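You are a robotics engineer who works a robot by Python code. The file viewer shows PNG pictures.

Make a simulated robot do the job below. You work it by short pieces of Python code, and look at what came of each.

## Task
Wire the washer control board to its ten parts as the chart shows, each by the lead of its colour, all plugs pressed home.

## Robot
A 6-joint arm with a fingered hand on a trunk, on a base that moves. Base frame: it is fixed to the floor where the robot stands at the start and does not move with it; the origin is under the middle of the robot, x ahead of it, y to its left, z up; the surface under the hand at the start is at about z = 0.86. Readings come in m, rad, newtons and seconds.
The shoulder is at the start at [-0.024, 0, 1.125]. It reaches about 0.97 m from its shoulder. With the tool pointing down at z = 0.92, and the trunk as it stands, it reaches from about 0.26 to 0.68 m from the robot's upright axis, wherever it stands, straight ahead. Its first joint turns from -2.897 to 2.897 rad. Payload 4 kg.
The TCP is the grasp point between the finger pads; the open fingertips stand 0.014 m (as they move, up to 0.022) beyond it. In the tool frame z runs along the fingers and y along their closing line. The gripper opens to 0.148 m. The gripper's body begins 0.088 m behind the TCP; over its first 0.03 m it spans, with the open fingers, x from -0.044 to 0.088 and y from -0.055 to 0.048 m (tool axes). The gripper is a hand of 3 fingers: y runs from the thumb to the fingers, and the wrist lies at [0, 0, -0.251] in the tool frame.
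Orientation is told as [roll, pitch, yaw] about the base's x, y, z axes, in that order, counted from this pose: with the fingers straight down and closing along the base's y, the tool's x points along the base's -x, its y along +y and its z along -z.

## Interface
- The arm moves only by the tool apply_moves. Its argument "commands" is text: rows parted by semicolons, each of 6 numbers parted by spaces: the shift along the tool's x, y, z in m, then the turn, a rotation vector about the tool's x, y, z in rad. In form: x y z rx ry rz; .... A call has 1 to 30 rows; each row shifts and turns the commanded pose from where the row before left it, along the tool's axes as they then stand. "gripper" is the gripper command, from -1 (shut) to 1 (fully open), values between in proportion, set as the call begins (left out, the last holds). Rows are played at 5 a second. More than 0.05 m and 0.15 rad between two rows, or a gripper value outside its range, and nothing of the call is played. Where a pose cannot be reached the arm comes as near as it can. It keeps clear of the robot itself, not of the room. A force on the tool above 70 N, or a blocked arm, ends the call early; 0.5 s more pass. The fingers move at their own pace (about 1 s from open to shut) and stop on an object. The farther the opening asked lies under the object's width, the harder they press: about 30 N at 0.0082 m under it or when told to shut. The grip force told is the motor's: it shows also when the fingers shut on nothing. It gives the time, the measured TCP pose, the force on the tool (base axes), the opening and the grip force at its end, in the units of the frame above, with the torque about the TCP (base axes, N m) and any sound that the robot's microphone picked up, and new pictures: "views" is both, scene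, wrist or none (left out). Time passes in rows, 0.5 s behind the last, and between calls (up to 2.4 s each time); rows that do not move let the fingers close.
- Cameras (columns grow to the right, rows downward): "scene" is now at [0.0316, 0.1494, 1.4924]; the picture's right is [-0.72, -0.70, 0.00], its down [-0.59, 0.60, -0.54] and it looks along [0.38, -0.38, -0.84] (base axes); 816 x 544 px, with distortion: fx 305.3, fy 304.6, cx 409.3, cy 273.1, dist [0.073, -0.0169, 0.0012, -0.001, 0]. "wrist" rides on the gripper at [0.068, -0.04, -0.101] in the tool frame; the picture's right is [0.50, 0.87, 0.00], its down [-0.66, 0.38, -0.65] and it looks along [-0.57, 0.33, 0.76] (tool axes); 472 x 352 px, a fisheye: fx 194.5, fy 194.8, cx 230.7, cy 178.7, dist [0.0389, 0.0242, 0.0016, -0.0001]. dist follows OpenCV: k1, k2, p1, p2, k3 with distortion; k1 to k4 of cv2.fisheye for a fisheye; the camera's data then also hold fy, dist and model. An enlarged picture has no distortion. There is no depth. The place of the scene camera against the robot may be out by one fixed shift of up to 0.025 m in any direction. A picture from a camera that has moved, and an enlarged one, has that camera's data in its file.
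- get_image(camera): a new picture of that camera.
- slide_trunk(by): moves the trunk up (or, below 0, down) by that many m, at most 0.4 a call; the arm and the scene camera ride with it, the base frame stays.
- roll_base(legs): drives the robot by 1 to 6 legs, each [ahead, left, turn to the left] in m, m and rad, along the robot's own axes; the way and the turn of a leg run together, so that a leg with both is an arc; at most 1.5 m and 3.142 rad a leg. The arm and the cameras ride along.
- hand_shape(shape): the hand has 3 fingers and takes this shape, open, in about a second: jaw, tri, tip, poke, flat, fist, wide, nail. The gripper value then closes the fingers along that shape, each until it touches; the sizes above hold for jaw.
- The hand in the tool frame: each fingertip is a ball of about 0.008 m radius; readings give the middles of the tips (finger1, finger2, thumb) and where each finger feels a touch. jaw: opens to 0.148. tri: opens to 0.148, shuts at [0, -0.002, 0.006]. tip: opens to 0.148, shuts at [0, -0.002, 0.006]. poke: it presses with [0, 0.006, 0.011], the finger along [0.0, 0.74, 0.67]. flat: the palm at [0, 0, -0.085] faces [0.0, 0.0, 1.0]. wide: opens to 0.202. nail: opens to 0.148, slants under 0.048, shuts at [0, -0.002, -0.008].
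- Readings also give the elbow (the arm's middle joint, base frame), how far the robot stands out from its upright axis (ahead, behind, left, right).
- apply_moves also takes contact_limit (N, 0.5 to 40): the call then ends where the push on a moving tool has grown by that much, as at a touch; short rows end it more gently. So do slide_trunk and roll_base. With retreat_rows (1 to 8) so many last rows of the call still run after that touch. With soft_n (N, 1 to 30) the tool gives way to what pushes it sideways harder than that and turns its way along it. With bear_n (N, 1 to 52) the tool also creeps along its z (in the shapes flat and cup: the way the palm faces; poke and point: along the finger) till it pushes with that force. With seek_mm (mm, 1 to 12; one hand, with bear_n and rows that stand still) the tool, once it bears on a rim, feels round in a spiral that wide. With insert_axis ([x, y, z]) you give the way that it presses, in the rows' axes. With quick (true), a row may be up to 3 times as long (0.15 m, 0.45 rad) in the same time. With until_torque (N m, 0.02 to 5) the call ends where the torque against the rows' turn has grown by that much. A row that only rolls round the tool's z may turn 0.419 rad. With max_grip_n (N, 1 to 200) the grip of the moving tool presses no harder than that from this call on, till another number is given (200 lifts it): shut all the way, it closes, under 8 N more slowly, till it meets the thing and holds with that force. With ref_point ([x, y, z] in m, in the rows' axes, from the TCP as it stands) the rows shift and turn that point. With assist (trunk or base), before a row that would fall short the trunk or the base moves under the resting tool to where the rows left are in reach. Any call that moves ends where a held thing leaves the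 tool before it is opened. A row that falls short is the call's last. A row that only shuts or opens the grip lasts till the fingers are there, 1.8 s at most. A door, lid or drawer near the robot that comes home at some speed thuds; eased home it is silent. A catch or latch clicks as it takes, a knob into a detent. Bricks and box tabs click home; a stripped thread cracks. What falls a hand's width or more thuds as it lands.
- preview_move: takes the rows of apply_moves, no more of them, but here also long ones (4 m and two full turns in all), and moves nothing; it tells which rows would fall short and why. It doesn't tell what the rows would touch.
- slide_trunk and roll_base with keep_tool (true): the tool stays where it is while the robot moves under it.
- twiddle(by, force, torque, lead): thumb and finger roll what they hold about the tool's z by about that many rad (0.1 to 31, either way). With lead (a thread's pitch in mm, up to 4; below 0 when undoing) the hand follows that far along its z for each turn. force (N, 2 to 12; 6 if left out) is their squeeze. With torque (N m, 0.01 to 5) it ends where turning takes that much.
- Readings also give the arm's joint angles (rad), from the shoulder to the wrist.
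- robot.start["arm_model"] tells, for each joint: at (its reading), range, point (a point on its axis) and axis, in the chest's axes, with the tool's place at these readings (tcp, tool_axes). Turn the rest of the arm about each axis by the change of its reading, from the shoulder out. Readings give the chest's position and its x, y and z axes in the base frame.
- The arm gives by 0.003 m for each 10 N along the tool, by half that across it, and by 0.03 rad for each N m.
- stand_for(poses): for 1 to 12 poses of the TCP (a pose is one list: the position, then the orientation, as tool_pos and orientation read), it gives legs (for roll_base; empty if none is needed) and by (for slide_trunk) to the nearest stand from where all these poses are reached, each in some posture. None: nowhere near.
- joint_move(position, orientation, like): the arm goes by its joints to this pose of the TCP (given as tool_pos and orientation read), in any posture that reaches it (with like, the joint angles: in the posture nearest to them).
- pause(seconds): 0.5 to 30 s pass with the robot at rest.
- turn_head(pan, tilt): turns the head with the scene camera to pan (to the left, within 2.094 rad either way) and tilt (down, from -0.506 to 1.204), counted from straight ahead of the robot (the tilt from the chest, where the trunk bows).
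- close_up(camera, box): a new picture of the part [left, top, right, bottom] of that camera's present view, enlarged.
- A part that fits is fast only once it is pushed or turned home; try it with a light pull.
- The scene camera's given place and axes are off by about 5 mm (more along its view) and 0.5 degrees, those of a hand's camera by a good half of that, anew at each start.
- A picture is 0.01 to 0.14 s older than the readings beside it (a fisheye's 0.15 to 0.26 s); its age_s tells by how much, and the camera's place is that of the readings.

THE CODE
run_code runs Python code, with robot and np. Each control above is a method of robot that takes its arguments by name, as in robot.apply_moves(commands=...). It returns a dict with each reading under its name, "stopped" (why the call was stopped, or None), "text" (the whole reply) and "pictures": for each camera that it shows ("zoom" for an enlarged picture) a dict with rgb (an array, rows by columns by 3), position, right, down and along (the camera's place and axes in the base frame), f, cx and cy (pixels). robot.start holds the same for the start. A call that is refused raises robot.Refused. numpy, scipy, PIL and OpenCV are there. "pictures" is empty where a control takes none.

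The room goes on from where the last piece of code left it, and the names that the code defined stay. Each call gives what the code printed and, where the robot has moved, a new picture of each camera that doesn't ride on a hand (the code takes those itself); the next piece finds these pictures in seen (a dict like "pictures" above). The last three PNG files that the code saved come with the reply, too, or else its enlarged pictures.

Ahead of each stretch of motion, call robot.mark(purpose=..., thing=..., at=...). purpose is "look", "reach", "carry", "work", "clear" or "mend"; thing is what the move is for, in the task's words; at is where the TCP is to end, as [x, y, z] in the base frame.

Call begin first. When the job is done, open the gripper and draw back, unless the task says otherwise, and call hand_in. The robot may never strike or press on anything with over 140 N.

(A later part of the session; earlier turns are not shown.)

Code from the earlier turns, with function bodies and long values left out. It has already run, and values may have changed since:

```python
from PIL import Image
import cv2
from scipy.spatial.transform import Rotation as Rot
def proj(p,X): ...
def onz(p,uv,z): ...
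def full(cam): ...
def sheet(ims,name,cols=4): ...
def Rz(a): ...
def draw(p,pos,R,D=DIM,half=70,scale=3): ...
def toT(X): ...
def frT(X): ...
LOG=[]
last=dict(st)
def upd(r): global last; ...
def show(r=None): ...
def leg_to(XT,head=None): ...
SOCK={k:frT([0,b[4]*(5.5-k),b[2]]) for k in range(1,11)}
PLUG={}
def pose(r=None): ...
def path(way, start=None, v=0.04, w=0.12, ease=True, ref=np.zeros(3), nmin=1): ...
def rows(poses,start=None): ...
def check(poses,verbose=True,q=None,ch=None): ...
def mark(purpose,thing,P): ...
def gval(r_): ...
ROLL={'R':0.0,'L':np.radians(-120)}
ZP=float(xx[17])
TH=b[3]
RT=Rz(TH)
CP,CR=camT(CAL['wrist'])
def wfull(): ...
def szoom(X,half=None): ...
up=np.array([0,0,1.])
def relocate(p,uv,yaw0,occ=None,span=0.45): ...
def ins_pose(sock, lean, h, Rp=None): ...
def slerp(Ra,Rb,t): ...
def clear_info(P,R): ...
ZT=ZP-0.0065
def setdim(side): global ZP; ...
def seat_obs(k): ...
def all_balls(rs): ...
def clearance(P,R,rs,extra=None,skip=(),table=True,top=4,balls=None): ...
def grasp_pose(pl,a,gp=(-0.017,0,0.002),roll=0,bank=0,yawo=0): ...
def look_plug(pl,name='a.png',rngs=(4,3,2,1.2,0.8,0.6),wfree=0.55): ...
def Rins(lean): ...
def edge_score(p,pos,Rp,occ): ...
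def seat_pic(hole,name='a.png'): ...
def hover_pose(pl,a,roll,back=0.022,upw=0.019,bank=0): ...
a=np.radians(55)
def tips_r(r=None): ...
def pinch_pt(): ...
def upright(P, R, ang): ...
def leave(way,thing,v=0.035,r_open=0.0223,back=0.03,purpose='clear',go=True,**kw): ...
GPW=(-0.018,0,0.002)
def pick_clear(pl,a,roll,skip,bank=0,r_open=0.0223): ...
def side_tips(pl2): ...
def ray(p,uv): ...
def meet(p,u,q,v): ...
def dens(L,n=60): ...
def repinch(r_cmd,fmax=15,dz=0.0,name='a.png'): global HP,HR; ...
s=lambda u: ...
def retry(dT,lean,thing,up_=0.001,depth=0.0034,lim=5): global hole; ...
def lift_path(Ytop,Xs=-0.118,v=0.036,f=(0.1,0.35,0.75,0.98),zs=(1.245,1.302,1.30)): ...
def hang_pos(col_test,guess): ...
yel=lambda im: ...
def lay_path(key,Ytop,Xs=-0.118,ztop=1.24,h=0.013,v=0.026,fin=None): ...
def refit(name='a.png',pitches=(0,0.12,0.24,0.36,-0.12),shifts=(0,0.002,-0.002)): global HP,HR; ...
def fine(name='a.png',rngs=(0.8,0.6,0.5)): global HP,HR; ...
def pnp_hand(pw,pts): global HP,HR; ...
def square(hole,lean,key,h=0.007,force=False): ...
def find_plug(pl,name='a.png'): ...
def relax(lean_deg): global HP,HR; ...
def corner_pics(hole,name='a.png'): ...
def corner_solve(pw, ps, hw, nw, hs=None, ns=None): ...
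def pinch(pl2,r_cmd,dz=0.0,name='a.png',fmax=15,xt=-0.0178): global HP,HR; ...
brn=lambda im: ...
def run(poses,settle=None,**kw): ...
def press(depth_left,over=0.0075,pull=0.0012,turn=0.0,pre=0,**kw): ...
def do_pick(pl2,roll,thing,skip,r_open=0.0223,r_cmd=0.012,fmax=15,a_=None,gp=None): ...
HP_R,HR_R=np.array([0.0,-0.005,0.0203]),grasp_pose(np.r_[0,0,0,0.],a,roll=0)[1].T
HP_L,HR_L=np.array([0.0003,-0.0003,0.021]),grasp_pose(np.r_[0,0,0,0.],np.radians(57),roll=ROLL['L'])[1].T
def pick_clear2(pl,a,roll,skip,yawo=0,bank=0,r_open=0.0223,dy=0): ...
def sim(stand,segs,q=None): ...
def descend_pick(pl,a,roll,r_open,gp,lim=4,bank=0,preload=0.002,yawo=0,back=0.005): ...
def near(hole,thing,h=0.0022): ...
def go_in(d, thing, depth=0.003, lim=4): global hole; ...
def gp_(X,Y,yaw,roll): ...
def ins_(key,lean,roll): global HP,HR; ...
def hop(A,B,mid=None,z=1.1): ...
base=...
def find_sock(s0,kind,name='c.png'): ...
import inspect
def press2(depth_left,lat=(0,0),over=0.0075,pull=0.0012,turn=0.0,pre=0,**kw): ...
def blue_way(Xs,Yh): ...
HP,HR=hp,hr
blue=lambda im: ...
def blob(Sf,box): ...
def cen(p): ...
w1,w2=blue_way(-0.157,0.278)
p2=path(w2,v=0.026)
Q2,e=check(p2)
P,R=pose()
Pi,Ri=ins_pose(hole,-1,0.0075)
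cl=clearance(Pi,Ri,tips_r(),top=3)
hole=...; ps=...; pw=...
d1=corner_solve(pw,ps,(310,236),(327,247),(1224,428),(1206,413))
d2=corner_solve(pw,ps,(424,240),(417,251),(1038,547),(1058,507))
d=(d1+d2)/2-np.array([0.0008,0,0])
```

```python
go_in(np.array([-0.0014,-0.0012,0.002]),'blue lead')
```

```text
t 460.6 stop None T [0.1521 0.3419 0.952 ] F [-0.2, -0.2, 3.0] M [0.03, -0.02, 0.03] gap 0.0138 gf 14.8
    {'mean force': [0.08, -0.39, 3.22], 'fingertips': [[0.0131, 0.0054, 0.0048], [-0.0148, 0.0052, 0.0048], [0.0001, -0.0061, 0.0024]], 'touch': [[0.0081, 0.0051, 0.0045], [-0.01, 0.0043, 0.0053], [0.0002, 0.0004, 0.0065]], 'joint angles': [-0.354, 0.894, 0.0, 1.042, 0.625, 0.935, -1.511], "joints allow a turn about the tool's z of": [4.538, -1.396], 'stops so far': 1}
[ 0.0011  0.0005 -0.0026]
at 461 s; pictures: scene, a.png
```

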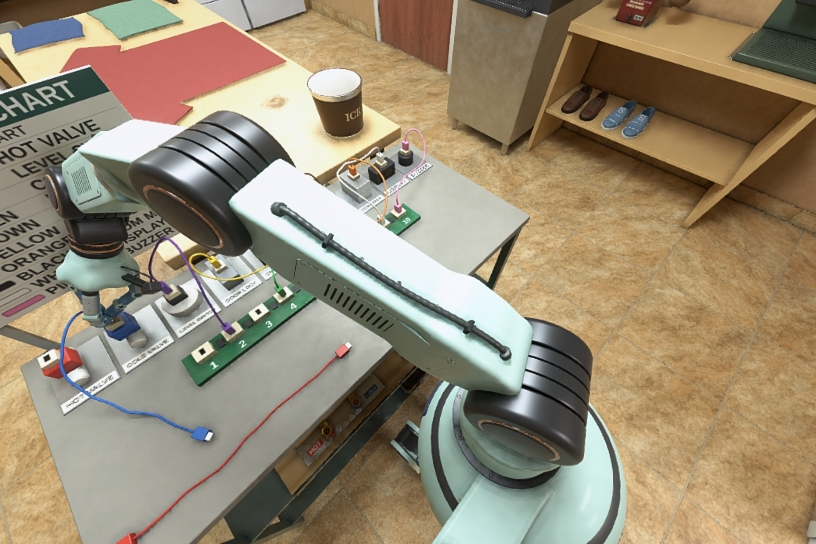

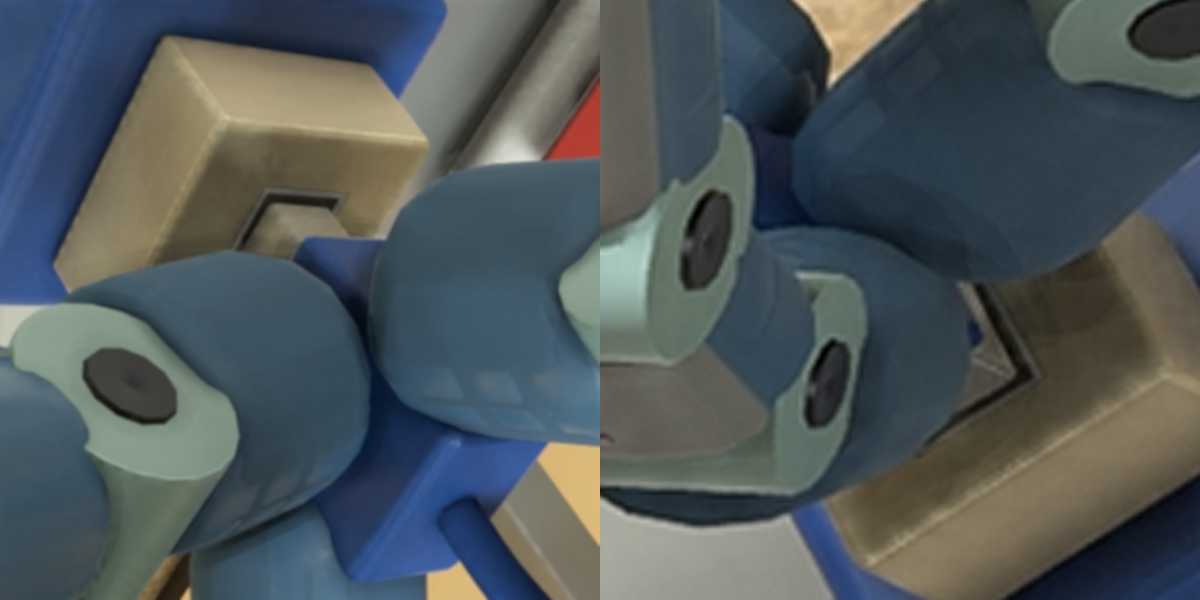

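```python
mark('work','blue lead',pose()[0]-up*0.006)
r=press2(0.0055,lat=(-0.0006,0),over=0.008,pull=0.0022,turn=np.radians(34-28),pre=1,gripper=gval(0.010),max_grip_n=16)
seat_pic(hole)
Sf=full('scene'); c=onz(Sf,[201,434],ZT+0.012)[0]; print(toT(c)); ps=szoom(c,30); Image.fromarray(ps['rgb']).save('b.png')
```

```text
t 463.7 stop None T [0.1507 0.3437 0.9462] F [2.1, 0.8, -3.2] M [-0.02, -0.04, 0.0] gap 0.0149 gf 16.0
    {'mean force': [2.52, -1.23, -3.0], 'fingertips': [[0.012, 0.0041, 0.0037], [-0.0157, 0.0038, 0.0043], [0.0005, -0.0055, 0.0012]], 'touch': [[0.0064, 0.004, 0.0038], [-0.011, 0.0038, 0.0043], [-0.0003, -0.0004, 0.0046]], 'joint angles': [-0.387, 0.909, 0.0, 0.986, 0.476, 0.962, -1.382], "joints allow a turn about the tool's z of": [4.363, -1.571], 'heard': 'snap', 'stops so far': 1}
sunk [-0.0014  0.0018 -0.0058]
[-0.1178  0.3352  0.8722]
at 464 s; pictures: scene, a.png, b.png
```

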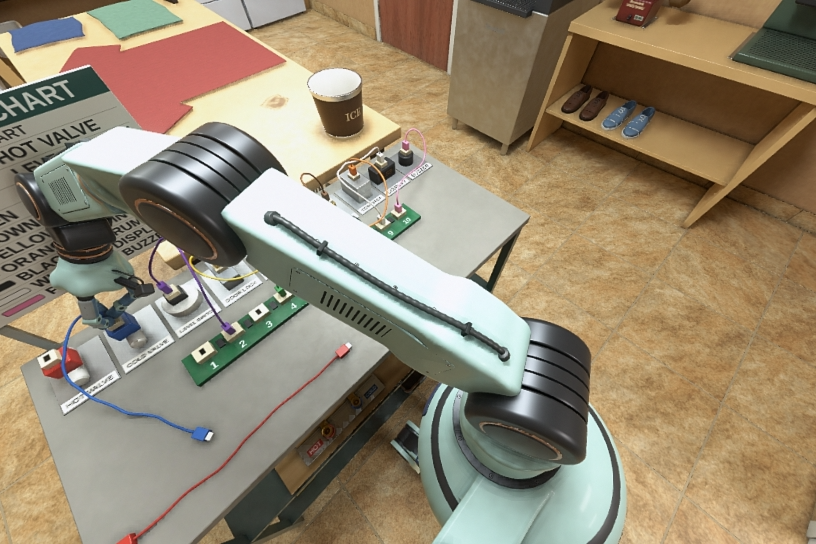

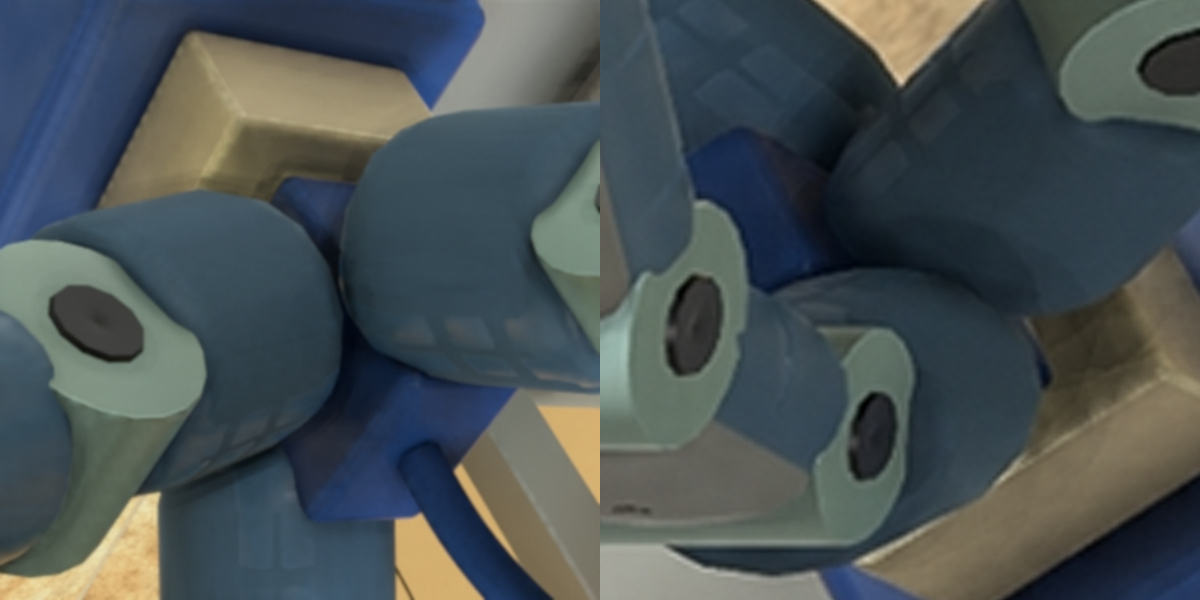

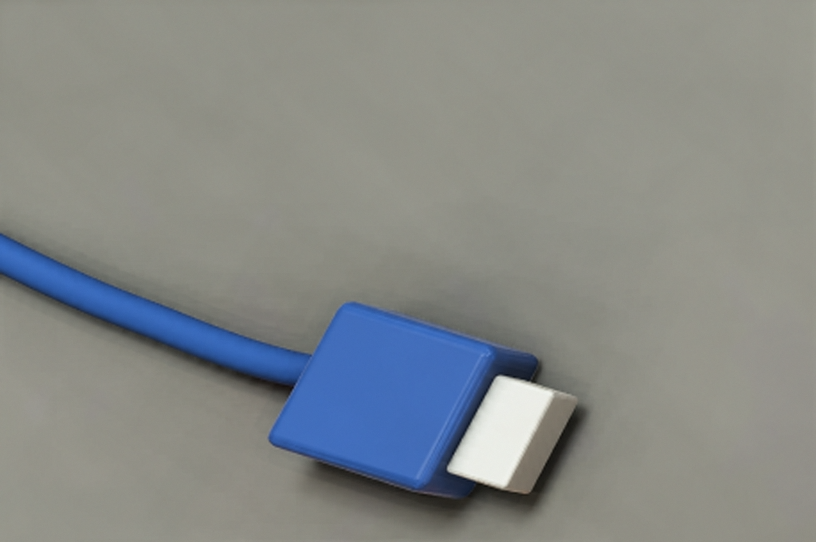

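```python
seat_obs('cold'); PLUG.pop(('blue','R'),None)
for sd_ in (True,False):
    setdim(sd_); c=onz(ps,[380,395],ZP+0.0062)[0]; cb=onz(ps,[310,375],ZP+0.0062)[0]; yaw=np.arctan2(*(c-cb)[[1,0]])
    pl=relocate(ps,np.array([380,395.]),yaw); print(sd_,toT(pl[:3]),(pl[3]-TH+np.pi)%(2*np.pi)-np.pi,edge_score(ps,pl[:3],Rz(pl[3]),None))
Image.fromarray(draw(ps,pl[:3],Rz(pl[3]),half=200,scale=1.5)).save('a.png'); PLUG[('blue','L')]=pl
hp,hr=HP.copy(),HR.copy()
# L grip as measured on the green plug
Pg,Rg=grasp_pose(pl,a,gp=GPW,roll=ROLL['L']); HR=Rg.T@Rz(pl[3]); HP=np.array([0.0019,0.0007,0.0218]); h0,r0=HP.copy(),HR.copy()
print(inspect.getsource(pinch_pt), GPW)
rsL=np.array([[0.0052,0.0],[0.0157,0.006],[0.0150,0.005]])
t_=last['fingertips']; last['fingertips']=[[0.0045,0.0026,0.0],[-0.0135,0.0085,0.006],[0,-0.015,0.005]]
for ln in (34,30,26,22,18):
    HP,HR=h0.copy(),r0.copy(); relax(ln)
    for s in (1,-1): print(s,[(h,clearance(*ins_pose(SOCK[3],s,h),rsL,top=1)[0][:2]) for h in (0.0,-0.003,-0.009,-0.011)])
last['fingertips']=t_; HP,HR=hp,hr
for rl in 'LR':
    print(rl,pick_clear(pl,a,ROLL[rl],[('blue','L')])); Pg,Rg=grasp_pose(pl,a,gp=GPW,roll=ROLL[rl]); clear_info(Pg,Rg)
```

```text
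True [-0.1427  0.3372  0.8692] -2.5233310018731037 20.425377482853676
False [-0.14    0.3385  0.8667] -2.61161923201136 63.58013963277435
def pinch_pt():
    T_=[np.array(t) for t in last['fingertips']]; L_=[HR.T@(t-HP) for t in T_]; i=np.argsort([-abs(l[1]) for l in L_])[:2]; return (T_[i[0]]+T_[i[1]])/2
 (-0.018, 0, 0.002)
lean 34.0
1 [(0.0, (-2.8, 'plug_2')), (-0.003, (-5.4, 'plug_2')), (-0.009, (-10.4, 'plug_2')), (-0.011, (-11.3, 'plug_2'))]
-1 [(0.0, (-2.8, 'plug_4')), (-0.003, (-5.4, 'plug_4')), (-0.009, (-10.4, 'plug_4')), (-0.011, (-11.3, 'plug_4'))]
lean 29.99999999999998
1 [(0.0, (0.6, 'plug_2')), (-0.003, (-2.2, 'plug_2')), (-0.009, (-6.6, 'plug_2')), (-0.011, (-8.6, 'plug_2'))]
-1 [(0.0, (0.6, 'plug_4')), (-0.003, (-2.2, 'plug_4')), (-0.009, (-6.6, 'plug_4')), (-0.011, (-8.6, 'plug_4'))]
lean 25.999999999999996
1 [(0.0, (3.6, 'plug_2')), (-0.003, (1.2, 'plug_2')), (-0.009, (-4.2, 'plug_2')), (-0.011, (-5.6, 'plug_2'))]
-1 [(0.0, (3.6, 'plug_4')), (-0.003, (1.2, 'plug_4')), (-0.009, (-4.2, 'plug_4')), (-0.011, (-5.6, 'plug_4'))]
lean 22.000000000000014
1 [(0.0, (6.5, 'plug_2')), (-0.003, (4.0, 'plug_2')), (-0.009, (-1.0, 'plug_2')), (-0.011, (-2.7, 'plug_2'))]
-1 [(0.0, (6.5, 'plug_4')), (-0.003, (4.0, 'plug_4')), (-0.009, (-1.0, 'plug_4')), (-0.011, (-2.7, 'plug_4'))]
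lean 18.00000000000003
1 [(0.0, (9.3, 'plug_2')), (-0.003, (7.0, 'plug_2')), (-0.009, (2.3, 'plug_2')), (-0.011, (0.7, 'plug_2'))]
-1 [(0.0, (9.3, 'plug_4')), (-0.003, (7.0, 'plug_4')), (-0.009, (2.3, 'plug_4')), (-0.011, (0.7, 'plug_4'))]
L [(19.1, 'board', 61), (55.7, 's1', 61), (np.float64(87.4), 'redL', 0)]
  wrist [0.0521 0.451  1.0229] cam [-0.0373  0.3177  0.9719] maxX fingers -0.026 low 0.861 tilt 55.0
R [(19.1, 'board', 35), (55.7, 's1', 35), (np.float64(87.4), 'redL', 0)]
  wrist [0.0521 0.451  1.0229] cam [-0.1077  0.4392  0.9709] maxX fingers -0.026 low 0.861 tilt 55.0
at 464 s; pictures: a.png
```

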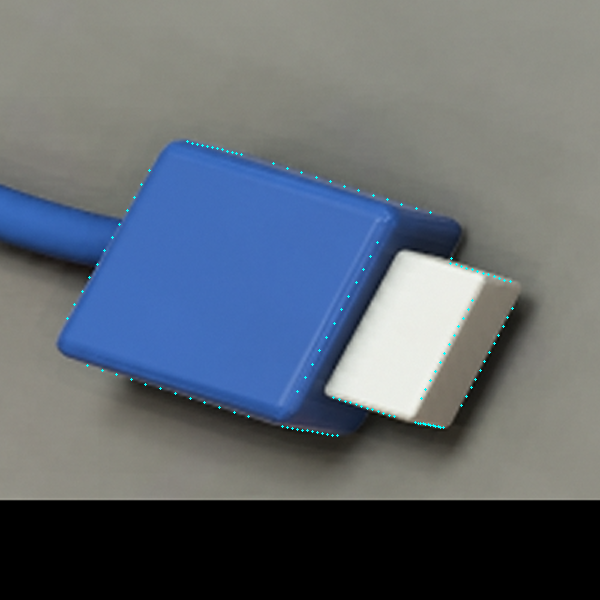

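```python
Ph,Rh=hover_pose(pl,a,ROLL['R']); P,R=pose()
print(toT(Ph), Rot.from_matrix(Rh@R.T).as_rotvec()@RT)
way=[(frT((0.115,0.325,1.03)),slerp(R,Rh,0.08)),(frT((0.02,0.33,1.06)),slerp(R,Rh,0.4)),(frT((-0.07,0.355,1.0)),slerp(R,Rh,0.8)),(Ph+up*0.035-Rz(pl[3])[:,0]*0.01,Rh),(Ph,Rh)]
pp=leave(way,'blue lead',purpose='reach',go=False)
for P_,R_ in pp[::3]: print(toT(P_),'cam',toT(P_+R_@CP),'wrist',toT(P_-R_[:,2]*0.251))
print(robot.preview_move(commands='; '.join(rows(pp)[:30]))['text'][:150])
def Rtilt(lean,deg): return Rot.from_rotvec(RT[:,0]*np.radians(deg)*lean).as_matrix()@Rins(lean)
Pi,Ri=ins_pose(SOCK[3],-1,0.012,Rp=Rtilt(-1,12)); clear_info(Pi,Ri)
Pg,Rg=grasp_pose(pl,a,gp=GPW,roll=0); Q,e=check(pp,verbose=False)
sim(base[:2],[('carry',hop((Pg,Rg),(Pi,Ri),mid=(-0.1,0.22,1.03)))],q=Q[-1])
for h in (0.012,0,-0.003): print(clearance(*ins_pose(SOCK[3],-1,h,Rp=Rtilt(-1,12)),tips_r(),top=2))
```

```text
[-0.1064  0.3582  0.8979] [-1.2792  0.7742 -0.8075]
n 20 ikerr 0.0364 max dq [0.04 0.08 0.   0.09 0.09 0.1  0.15] end q [-0.72  1.26  0.    0.65  0.12  2.01  0.24] min|q6| 0.96
path clear (16.3, 'table', 25)
[0.1507 0.3437 0.9472] cam [0.0762 0.2637 1.0203] wrist [0.1452 0.227  1.1694]
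[0.1313 0.3268 1.0142] cam [0.0567 0.2545 1.0947] wrist [0.13   0.2242 1.2432]
[0.0672 0.3249 1.0514] cam [-0.0022  0.2863  1.1561] wrist [0.0895 0.2786 1.2971]
[0.0087 0.332  1.0589] cam [-0.0457  0.3339  1.1785] wrist [0.0677 0.3444 1.3025]
[-0.0411  0.3457  1.0313] cam [-0.0723  0.3871  1.1521] wrist [0.0618 0.4066 1.252 ]
[-0.0792  0.3586  0.9845] cam [-0.0821  0.4335  1.0924] wrist [0.0692 0.4518 1.1641]
[-0.1036  0.3603  0.9102] cam [-0.0859  0.4525  1.0022] wrist [0.0738 0.4643 1.0542]
would fall short: row 15, 16, 17, 18 (row 15: joint 5 at its end (1 is at the shoulder); short by 0.006 m and 0.035 rad; no clear posture reaches the 
  wrist [-0.01    0.0514  1.1593] cam [-0.0772  0.074   1.0066] maxX fingers 0.050 low 0.915 tilt 22.4
carry      err 0.0136 dq 0.24 min|q6| 0.62 max q4 1.94 [-0.16  0.45  0.    1.94  0.64  0.62 -1.89]
[(19.1, 'plug_4', 67), (28.6, 's3', 77)]
[(9.3, 'plug_4', 66), (16.6, 's3', 77)]
[(6.8, 'plug_4', 65), (13.6, 's3', 77)]
at 464 s; pictures: scene
```

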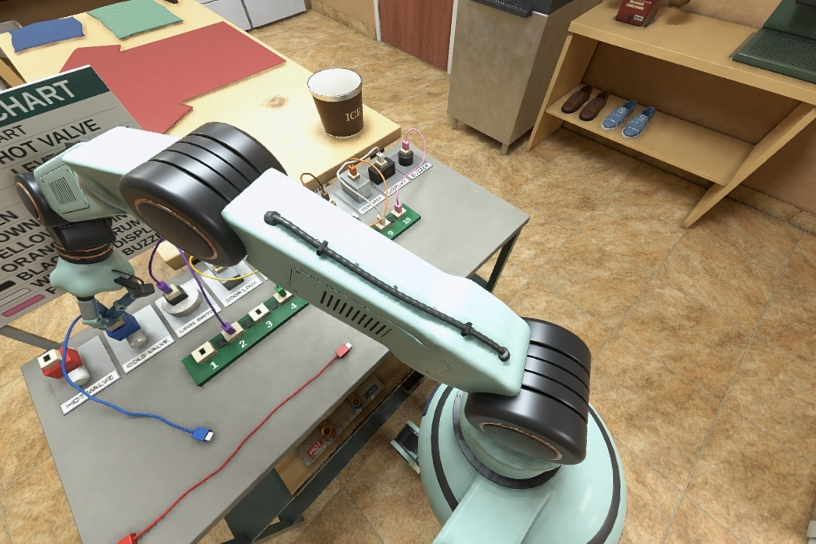

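```python
hp,hr=HP.copy(),HR.copy()
Pi3,Ri3=ins_pose(SOCK[3],-1,0.0,Rp=Rtilt(-1,12)); Pi3b,Ri3b=ins_pose(SOCK[3],-1,-0.009,Rp=Rtilt(-1,20))
Pg,Rg=grasp_pose(pl,a,gp=GPW,roll=0)
redL=PLUG[('red','L')]; PrL,RrL=grasp_pose(redL,a,gp=GPW,roll=ROLL['L'])
redR=PLUG[('red','R')]; PrR0,RrR0=grasp_pose(redR,a,gp=GPW,roll=0)
redR2=np.r_[frT((-0.135,-0.05,ZP)),TH-1.9]; PrR,RrR=grasp_pose(redR2,a,gp=GPW,roll=0)
HP,HR=HP_L.copy(),HR_L.copy(); P1,R1=ins_pose(SOCK[1],1,0.0); PhL,RhL=ins_pose(SOCK['hot'],1,0.0)
HP,HR=HP_R.copy(),HR_R.copy(); Pht,Rht=ins_pose(SOCK['hot'],-1,0.0); P1R,R1R=ins_pose(SOCK[1],-1,0.0)
HP,HR=hp,hr
print(toT(redL[:3]),redL[3]-TH,toT(redR[:3]),redR[3]-TH)
P,R=pose()
for st in ((-0.45,0.10),(-0.45,0.18),(-0.45,0.26),(-0.45,0.34)):
    print(st); sh=RT@np.r_[np.array(st)-base[:2],0]
    q=np.array(last['joint angles']); 
    Q,e=check([(P-sh*t,R) for t in np.linspace(0,1,12)],verbose=False); 
    sim(st,[('leave',pp+[(Pg,Rg)]),('s3',hop((Pg,Rg),(Pi3,Ri3),mid=(-0.1,0.22,1.03))+[(Pi3b,Ri3b)]),('redL',hop((Pi3b,Ri3b),(PrL,RrL),mid=(-0.12,0.3,1.05))),
            ('s1',hop((PrL,RrL),(P1,R1),mid=(-0.13,0.1,1.28))),('redR',hop((P1,R1),(PrR,RrR),mid=(-0.13,0.12,1.03))),('hot',hop((PrR,RrR),(Pht,Rht),mid=(-0.05,0.28,1.15)))],q=Q[-1])
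```

```text
[-0.1912  0.4938  0.8667] 1.569204060536634 [-0.1915  0.0644  0.8667] -1.571736672838584
(-0.45, 0.1)
leave      err 0.0000 dq 0.16 min|q6| 0.96 max q4 1.31 [-0.58  1.06  0.    1.16 -0.    1.76  0.09]
s3         err 0.0000 dq 0.23 min|q6| 0.62 max q4 1.95 [ 0.03  0.46  0.    1.95  0.45  0.62 -1.92]
redL       err 0.0000 dq 0.29 min|q6| 0.62 max q4 2.38 [-0.52  0.65  0.    2.35  2.11  0.89 -2.11]
s1         err 0.0000 dq 0.27 min|q6| 0.63 max q4 2.39 [-0.59  0.74  0.    1.52 -0.58  1.2   0.41]
redR       err 0.0000 dq 0.14 min|q6| 1.09 max q4 2.14 [-0.14  0.7   0.    2.08 -0.98  1.09 -0.22]
hot        err 0.0000 dq 0.12 min|q6| 0.99 max q4 2.14 [-0.31  0.89  0.    1.04  0.66  0.99 -1.61]
(-0.45, 0.18)
leave      err 0.0000 dq 0.16 min|q6| 0.99 max q4 1.42 [-0.46  0.96  0.    1.38 -0.09  1.64  0.01]
s3         err 0.0000 dq 0.21 min|q6| 0.68 max q4 1.95 [ 0.2   0.48  0.    1.92  0.45  0.68 -2.08]
redL       err 0.0000 dq 0.26 min|q6| 0.68 max q4 2.49 [-0.3   0.63  0.    2.45  1.93  0.95 -2.19]
s1         err 0.0000 dq 0.23 min|q6| 0.76 max q4 2.50 [-0.46  0.65  0.    1.7  -0.65  1.08  0.38]
redR       err 0.0000 dq 0.12 min|q6| 1.03 max q4 2.17 [ 0.05  0.69  0.    2.1  -1.15  1.03 -0.25]
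hot        err 0.0000 dq 0.14 min|q6| 1.01 max q4 2.15 [-0.19  0.82  0.    1.17  0.69  1.01 -1.76]
(-0.45, 0.26)
leave      err 0.0000 dq 0.15 min|q6| 1.06 max q4 1.53 [-0.34  0.89  0.    1.53 -0.18  1.55 -0.07]
s3         err 0.0000 dq 0.19 min|q6| 0.76 max q4 1.95 [ 0.36  0.52  0.    1.84  0.43  0.76 -2.21]
redL       err 0.0000 dq 0.21 min|q6| 0.76 max q4 2.53 [-0.04  0.63  0.    2.49  1.69  0.96 -2.23]
s1         err 0.0000 dq 0.20 min|q6| 0.90 max q4 2.54 [-0.32  0.58  0.    1.82 -0.73  0.97  0.34]
redR       err 0.0000 dq 0.10 min|q6| 0.97 max q4 2.18 [ 0.23  0.7   0.    2.06 -1.29  0.98 -0.3 ]
hot        err 0.0000 dq 0.15 min|q6| 0.97 max q4 2.11 [-0.06  0.79  0.    1.23  0.7   1.07 -1.88]
(-0.45, 0.34)
leave      err 0.0000 dq 0.14 min|q6| 1.14 max q4 1.63 [-0.2   0.85  0.    1.63 -0.28  1.48 -0.14]
s3         err 0.0000 dq 0.19 min|q6| 0.85 max q4 1.92 [ 0.5   0.59  0.    1.71  0.4   0.85 -2.31]
redL       err 0.0000 dq 0.16 min|q6| 0.85 max q4 2.51 [ 0.23  0.63  0.    2.47  1.42  0.97 -2.21]
s1         err 0.0000 dq 0.18 min|q6| 0.87 max q4 2.52 [-0.16  0.54  0.    1.89 -0.81  0.87  0.27]
redR       err 0.0000 dq 0.10 min|q6| 0.87 max q4 2.17 [ 0.4   0.74  0.    1.97 -1.4   0.92 -0.39]
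hot        err 0.0000 dq 0.17 min|q6| 0.88 max q4 2.03 [ 0.07  0.79  0.    1.23  0.69  1.14 -1.98]
at 464 s; pictures: none, as the robot has not moved
```

```python
RZ0=np.diag([-1.,1,-1])
def rpy(R): return Rot.from_matrix(R@RZ0.T).as_euler('xyz')
P,R=pose(); print(rpy(R),last['orientation'])
Rtop_=Rot.from_rotvec(-RT[:,0]*0.55).as_matrix()@RrL
cands=[(Pg,Rg),(Ph,Rh),(Pi3b,Ri3b),(PrL,RrL),(frT((-0.13,0.1,1.30)),Rtop_),(frT((-0.13,0.0,1.27)),Rtop_),(P1,R1),(PrR,RrR),(Pht,Rht)]
for st in ((-0.45,0.12),(-0.45,0.16),(-0.45,0.22)):
    sh=RT@np.r_[np.array(st)-base[:2],0]
    r=robot.stand_for(poses=[[float(v) for v in np.r_[P_-sh,rpy(R_)]] for P_,R_ in cands]); print(st,r['text'][:200])
print({k:v for k,v in last.items() if 'stand' in k or 'robot' in k or 'chest' in k})
```

```text
[ 0.484  0.001 -0.316] [0.484, 0.001, -0.316]
(-0.45, 0.12) legs: [[0.0, 0.075, 0.0]]
by: 0.0
(-0.45, 0.16) legs: [[0.0, 0.075, 0.0]]
by: 0.0
(-0.45, 0.22) legs: []
by: 0.0
{'robot x, y, heading': [0.1361, -0.1907, -0.26], 'stands out': [0.66, 0.278, 0.389, 0.26], 'chest position': [0.0812, -0.178, 1.1287], 'chest axes': [[0.9575, -0.256, -0.1327], [0.2582, 0.9661, -0.0002], [0.1282, -0.0341, 0.9912]]}
at 464 s; pictures: scene
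```

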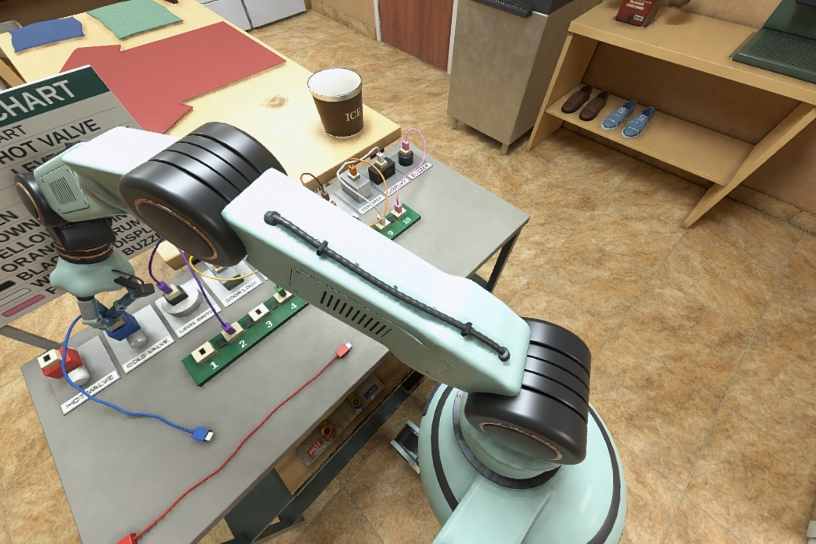

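```python
Sf=full('scene'); z=robot.close_up(camera='scene',box=[200,360,476,544])['pictures']['zoom']; Image.fromarray(z['rgb']).save('a.png')
for nm,u,h in (('wheel front',(393,441),0.05),('wheel left',(418,472),0.05),('leg foot?',(300,522),0.0)): print(nm,toT(onz(Sf,u,h)[0]))
print(len(LOG), [l for l in LOG if 'roll' in str(l)[:60]][:3] if LOG else None)
```

```text
wheel front [-0.2993  0.0962  0.05  ]
wheel left [-0.4427  0.0983  0.05  ]
leg foot? [-0.2335  0.5093  0.    ]
165 []
at 464 s; pictures: a.png
```

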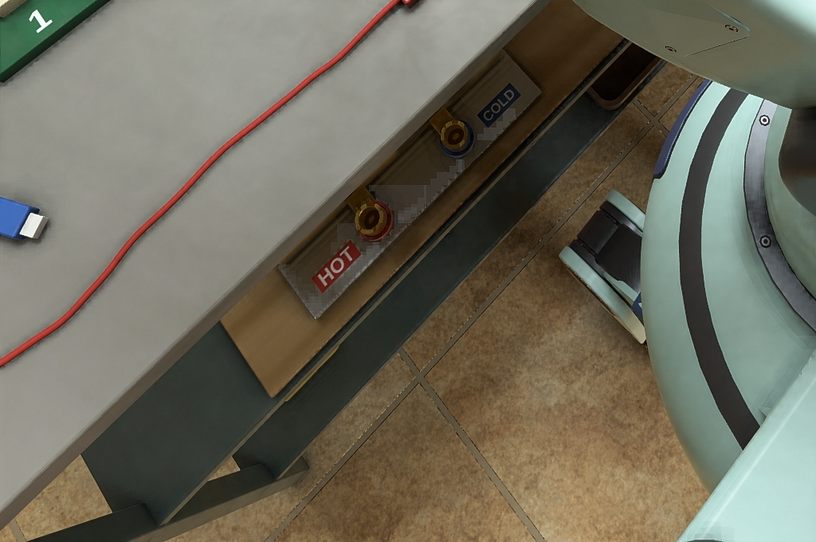

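```python
P,R=pose(); Rleft=R.copy()
pp=leave([(frT((0.115,0.325,1.03)),slerp(R,Rh,0.08)),(frT((0.05,0.327,1.055)),slerp(R,Rh,0.3))],'blue lead',purpose='reach')
mark('reach','blue lead',Pg)
r=upd(robot.roll_base(legs=[leg_to((-0.45,0.22))],keep_tool=True)); show(r); print(r['text'][:300])
x,y,h=last['robot x, y, heading']; base=toT(np.array([x,y,0])); print(base,h-TH)
```

```text
n 9 ikerr 0.0000 max dq [0.04 0.07 0.   0.04 0.09 0.09 0.15] end q [-0.55  0.71  0.    1.    0.1   1.37 -0.71] min|q6| 0.96
path clear (32.7, 'chart', 35)
t 466.1 stop None T [0.0497 0.3261 1.0568] F [-0.2, -0.9, 0.0] M [-0.02, -0.01, 0.06] gap 0.0302 gf 0.2
    {'mean force': [-0.56, -0.24, 0.14], 'fingertips': [[0.0197, 0.0108, 0.0055], [-0.0195, 0.0111, 0.0056], [-0.0001, -0.0222, 0.0057]], 'joint angles': [-0.548, 0.705, 0.0, 1.004, 0.091, 1.37, -0.707], "joints allow a turn about the tool's z of": [3.665, -2.269], 'stops so far': 1}
t 471.4 stop None T [0.0512 0.3273 1.0558] F [0.7, -0.2, -0.4] M [0.01, -0.02, -0.01] gap 0.0302 gf 0.0
    {'fingertips': [[0.0197, 0.0108, 0.0055], [-0.0195, 0.0111, 0.0056], [-0.0001, -0.0222, 0.0057]], 'joint angles': [-0.155, 0.443, 0.0, 1.445, 0.113, 1.23, -1.129], 'stops so far': 1}
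time_s: 471.4
tool_pos: [0.7094, 0.0158, 1.0558]
orientation: [0.061, 0.154, -0.599]
wrist_force: [0.7, -0.2, -0.4]
moment: [0.01, -0.02, -0.01]
finger_gap: 0.0302
grip_force: 0.0
shape: jaw
fingertips: [[0.0197, 0.0108, 0.0055], [-0.0195, 0.0111, 0.0056], [-0.0001, -0.0222, 0.0057]]
joint angles: [
[-0.4514  0.22    0.    ] -0.007823672119531722
at 471 s; pictures: scene
```

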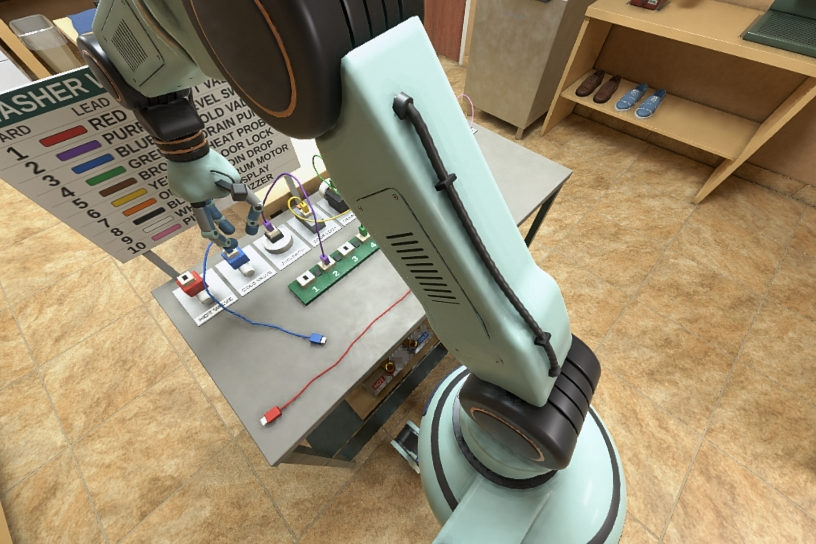

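```python
ps=szoom(pl[:3],30); pl_=relocate(ps,proj(ps,pl[:3]-Rz(pl[3])[:,0]*0.012+up*0.0062)[0],pl[3]); print(toT(pl_[:3]),(pl_[3]-TH+np.pi)%(2*np.pi)-np.pi,edge_score(ps,pl_[:3],Rz(pl_[3]),None))
if np.linalg.norm(pl_[:3]-pl[:3])<0.012: pl=pl_
Ph,Rh=hover_pose(pl,a,ROLL['R']); P,R=pose()
pp=path([(frT((-0.055,0.35,1.01)),slerp(R,Rh,0.68)),(Ph+up*0.035-Rz(pl[3])[:,0]*0.01,Rh),(Ph,Rh)],v=0.035); Q,e=check(pp); B=all_balls([0.0223]*3)
cl=min(clearance(P_,R_,None,top=1,balls=B)[0] for P_,R_ in pp); print(cl)
if e<0.002 and cl[0]>8:
    mark('reach','blue lead',Ph); run(pp); pl2=find_plug(pl)
```

```text
[-0.1401  0.3375  0.8667] -2.616581347366803 77.66771469530103
n 13 ikerr 0.0000 max dq [0.04 0.09 0.   0.03 0.06 0.06 0.13] end q [-0.41  0.93  0.    1.39 -0.13  1.67 -0.04] min|q6| 1.23
(16.3, 'table', 25)
t 474.6 stop None T [-0.1044  0.3564  0.8957] F [-0.8, -0.3, 0.2] M [-0.03, 0.01, -0.02] gap 0.0302 gf 0.0
    {'mean force': [-0.2, 0.05, -0.26], 'fingertips': [[0.0197, 0.0108, 0.0055], [-0.0195, 0.0111, 0.0056], [-0.0001, -0.0222, 0.0057]], 'joint angles': [-0.415, 0.932, 0.0, 1.377, -0.133, 1.669, -0.042], "joints allow a turn about the tool's z of": [2.967, -2.967], 'stops so far': 1}
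score 64.0228280731313 [ 0.0012 -0.0002  0.    ]
plug moved by [-0.0003 -0.0005 -0.0005] -0.003 fit 0.059 free dz -0.0007 0.039 | T [-0.1393  0.3369  0.8662] yaw -2.604
at 475 s; pictures: scene, a.png
```

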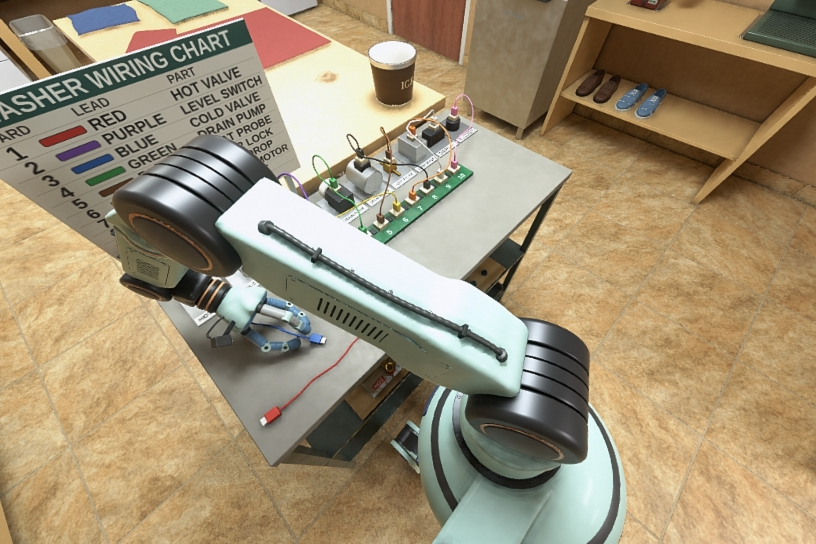

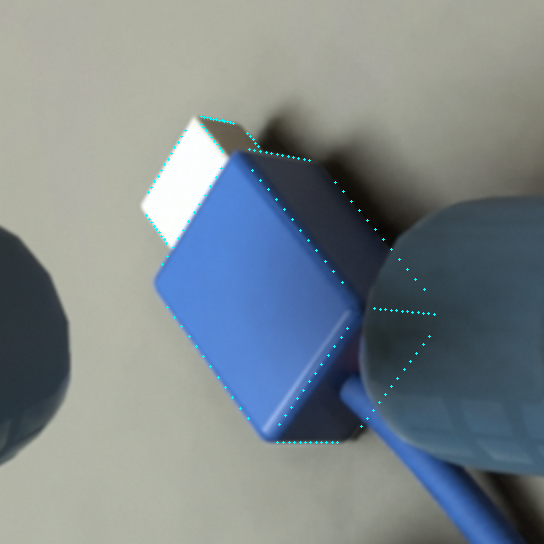

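```python
gp=np.array([-0.0192,0,0.002]); Pg,Rg=grasp_pose(pl2,a,gp=gp,roll=0); mark('reach','blue lead',Pg)
descend_pick(pl2,a,0,0.0223,gp)
pl3=look_plug(pl2,'b.png'); st=side_tips(pl3); print(st)
if abs(st[:,1].mean())<0.004 and st[:,2].max()<0.0045 and abs(st[:,0].mean()+0.019)<0.004: pinch(pl3,0.012,dz=-0.001,fmax=15,xt=-0.0192)
else: print('NOT PINCHED')
```

```text
t 477.5 stop stopped in row 11: the force on the tool changed by as much as was asked; the commanded pose now lies on the row's line, as far along as the tool got T [-0.1254  0.3464  0.8799] F [0.0, -0.4, 4.4] M [-0.02, 0.0, 0.01] gap 0.0288 gf 0.1
    {'fingertips': [[0.0195, 0.0096, 0.0065], [-0.0192, 0.0097, 0.0056], [-0.0001, -0.0222, 0.0057]], 'touch': [[0.0226, 0.016, 0.0114], [-0.0218, 0.0168, 0.0104], None], 'joint angles': [-0.412, 0.92, 0.0, 1.475, -0.134, 1.585, -0.033], "joints allow a turn about the tool's z of": [2.967, -2.967], 'stops so far': 1, 'stopped in row 11': "the force on the tool changed by as much as was asked; the commanded pose now lies on the row's line, as far along as the tool got"}
off target [-0.0018  0.0002  0.0015] tips z [0.0081, 0.0086, 0.0346]
plug moved by [-0.0002  0.0004  0.0012] -0.002 fit 0.051 free dz 0.001 0.048 | T [-0.1395  0.3373  0.8674] yaw -2.606
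[[-0.0171 -0.0201  0.0009]
 [-0.0176  0.0186  0.0014]]
t 478.8 stop None T [-0.1251  0.3475  0.879 ] F [-0.1, -0.4, 0.3] M [-0.01, -0.03, -0.02] gap 0.0147 gf 14.5
    {'mean force': [0.11, 0.13, 0.43], 'fingertips': [[0.0145, 0.0055, 0.0039], [-0.0132, 0.0045, 0.0041], [0.0005, -0.0053, 0.002]], 'touch': [[0.0084, 0.0047, 0.0043], [-0.0093, 0.0043, 0.0048], [0.0002, -0.0008, 0.0044]], 'joint angles': [-0.412, 0.925, 0.0, 1.468, -0.134, 1.585, -0.033], "joints allow a turn about the tool's z of": [2.967, -2.967], 'stops so far': 1}
in hand shift [ 0.0002  0.0001 -0.0002  0.0011  0.0008  0.0015] fit 0.038 score 35
   lean 37.0 deg
   tip [-0.0195 -0.0149  0.0038] touch [-0.0186 -0.0088  0.0041]
   tip [-0.0184  0.0128  0.0042] touch [-0.0178  0.0089  0.004 ]
   tip [-0.0144 -0.0008  0.0134] touch [-0.0151 -0.0006  0.0084]
[-0.0006 -0.0032  0.0215]
at 479 s; pictures: scene, b.png, a.png
```

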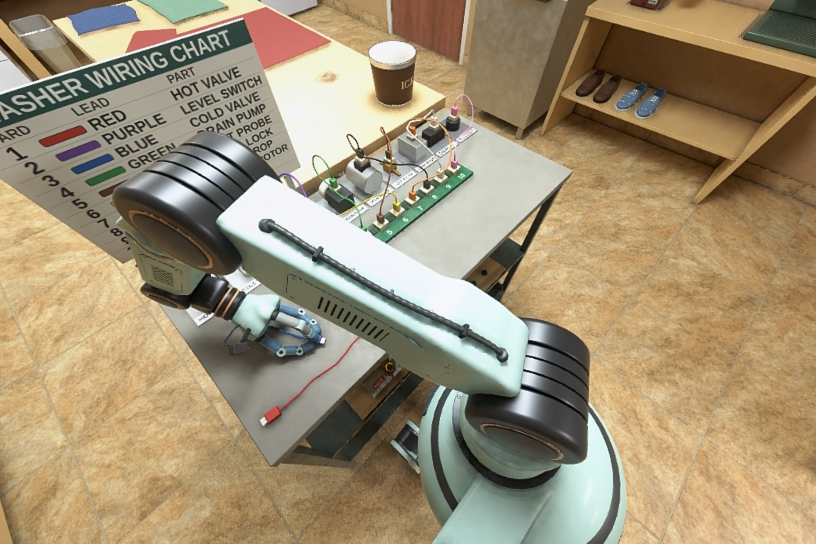

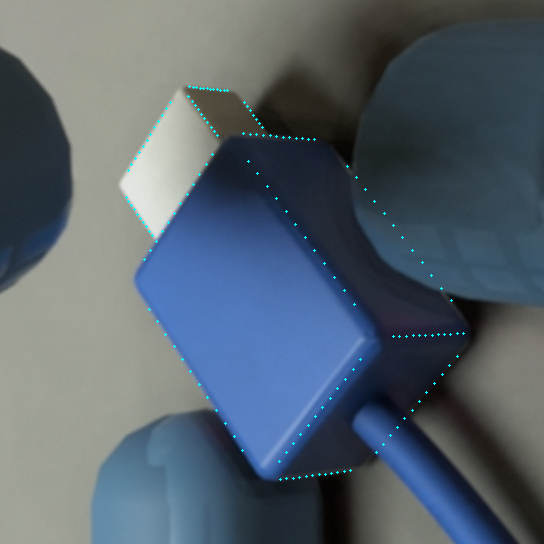

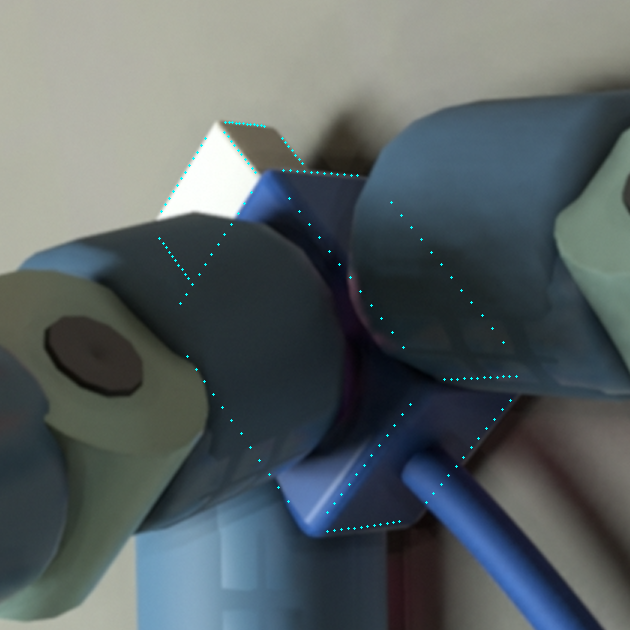

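```python
relax(34.5)
P,R=pose(); Pi,Ri=ins_pose(SOCK[3],-1,0.014,Rp=Rtilt(-1,11))
way=[(P+up*0.025,R),(frT((-0.11,0.31,1.0)),slerp(R,Ri,0.2)),(frT((-0.055,0.235,1.11)),slerp(R,Ri,0.55)),(frT((-0.015,0.165,1.085)),slerp(R,Ri,0.88)),(frT((-0.008,0.146,1.0)),Ri),(Pi+up*0.02,Ri),(Pi,Ri)]
pp=path(way,v=0.032); Q,e=check(pp); rs=tips_r(); B=all_balls(rs)
cl=min(clearance(P_,R_,rs,top=1,balls=B)[0] for P_,R_ in pp[2:]); print(cl); clear_info(Pi,Ri)
r=robot.preview_move(commands='; '.join(rows(pp)[:30])); print(r['text'][:100])
if e<0.002 and cl[0]>8 and 'would fall short' not in r:
    mark('carry','blue lead',Pi-up*0.022); run(pp)
    refit(pitches=(0,0.12,-0.12),shifts=(0,)); hole=find_sock(SOCK[3],'board')
```

```text
lean 34.500538359602366
n 21 ikerr 0.0000 max dq [0.08 0.11 0.   0.07 0.09 0.06 0.18] end q [ 0.35  0.53  0.    1.78  0.53  0.94 -2.3 ] min|q6| 0.94
(20.8, 'plug_4', 68)
  wrist [0.0027 0.0452 1.1608] cam [-0.0696  0.067   1.0103] maxX fingers 0.051 low 0.918 tilt 23.5
every row is in reach
fingertips at the last pose, as now bent (base frame): [[0.599, -0.137, 0.928]
t 483.6 stop None T [0.0002 0.1454 0.9298] F [-0.9, 0.8, -0.6] M [-0.01, 0.01, 0.01] gap 0.0136 gf 14.3
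    {'mean force': [0.15, -0.21, -0.37], 'fingertips': [[0.0143, 0.0045, 0.0038], [-0.014, 0.0049, 0.0042], [0.0005, -0.0053, 0.002]], 'touch': [[0.0091, 0.0053, 0.0039], [-0.0084, 0.005, 0.0046], [-0.0002, 0.0, 0.0069]], 'joint angles': [0.344, 0.529, 0.0, 1.782, 0.524, 0.942, -2.29], "joints allow a turn about the tool's z of": [5.236, -0.698], 'stops so far': 1}
in hand shift [-0.0001 -0.0001  0.0002  0.0001  0.0029 -0.0005] fit 0.035 score 28
   lean 34.8 deg
   tip [-0.018  -0.0141  0.0039] touch [-0.0184 -0.0089  0.0032]
   tip [-0.0178  0.0142  0.0035] touch [-0.0176  0.0086  0.0031]
   tip [-0.0139 -0.0004  0.013 ] touch [-0.0129  0.0003  0.0059]
socket shift [0.0002 0.0001 0.    ] yaw -0.000 fit 0.020 | free [ 0.0006  0.0006 -0.0007] 0.007 [8 8 8 8] | nose-hole [-0.0002 -0.0004  0.0147]
at 484 s; pictures: scene, a.png, c.png
```

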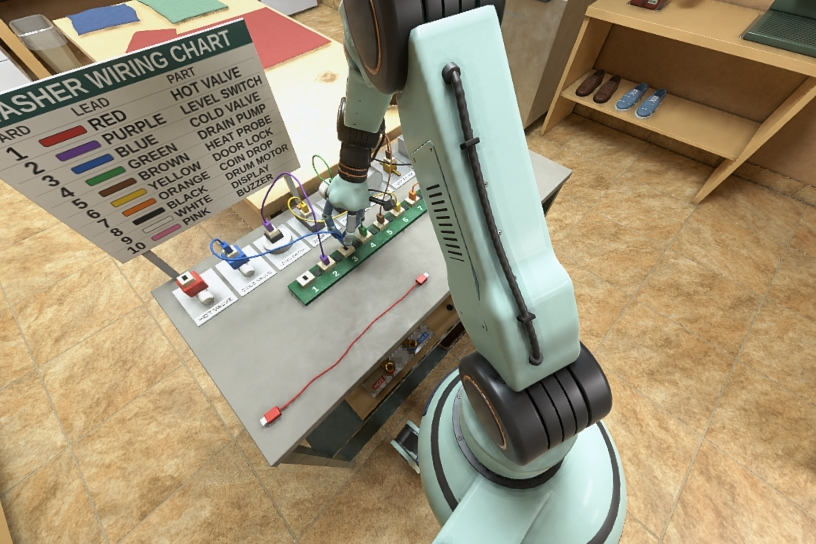

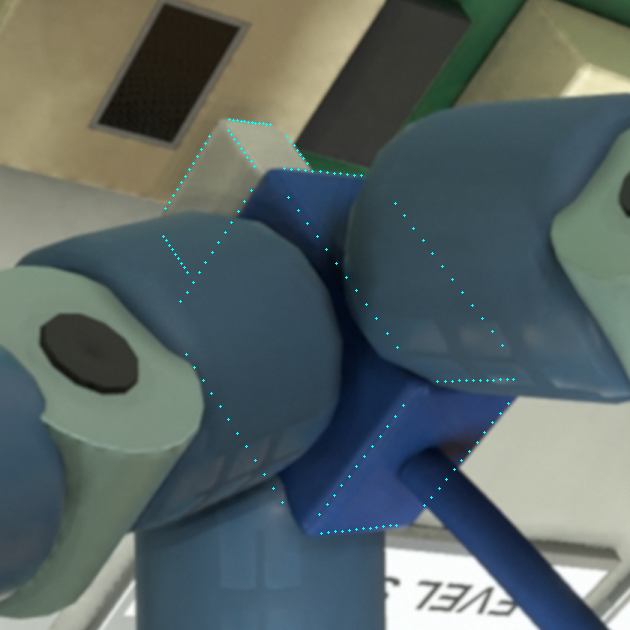

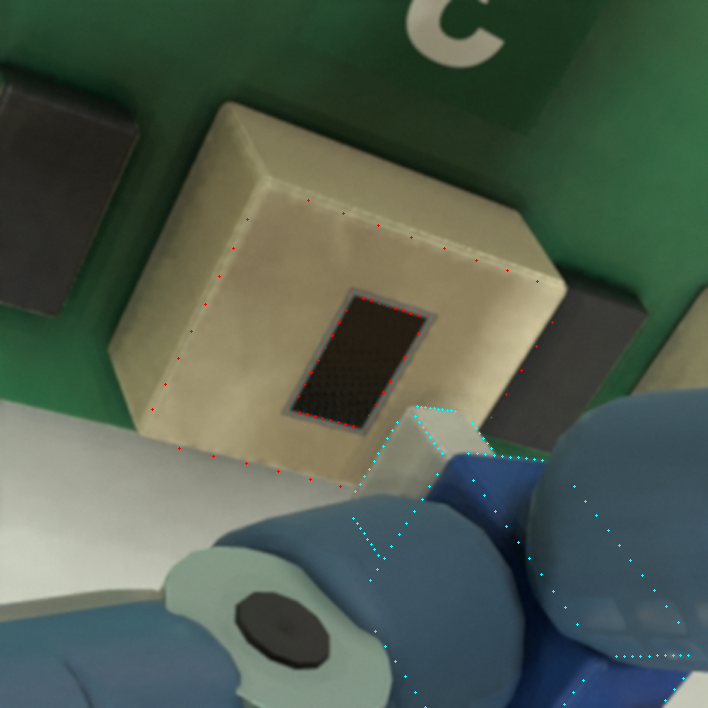

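```python
P,R=pose(); Pi,Ri=ins_pose(hole,-1,0.0075,Rp=Rtilt(-1,11)); print('turn',Rot.from_matrix(Ri@R.T).as_rotvec()@RT,'axis',(R@HR[:,0])@RT)
rs=tips_r()
for h in (0.002,-0.003): print(clearance(*ins_pose(hole,-1,h,Rp=Rtilt(-1,11)),rs,top=2))
for t in (14,17,20): print(t,clearance(*(lambda PR:upright(PR[0],PR[1],np.radians(t)))(ins_pose(hole,-1,-0.0105)),rs,top=2))
ps=szoom(frT((0,0.11,0.92)),30); Wf=wfull(); sheet([ps['rgb'],cv2.resize(Wf['rgb'],(730,544))],'a.png')
```

```text
turn [ 0.0098 -0.0151 -0.0143] axis [-0.012  -0.2005 -0.9796]
[(9.5, 'plug_4', 66), (17.6, 's3', 77)]
[(5.4, 'plug_4', 65), (12.6, 's3', 77)]
14 [(-1.3, 'plug_4', 66), (5.4, 's3', 77)]
17 [(0.8, 'plug_4', 66), (5.9, 's3', 77)]
20 [(3.0, 'plug_4', 66), (6.4, 's3', 77)]
at 484 s; pictures: a.png
```

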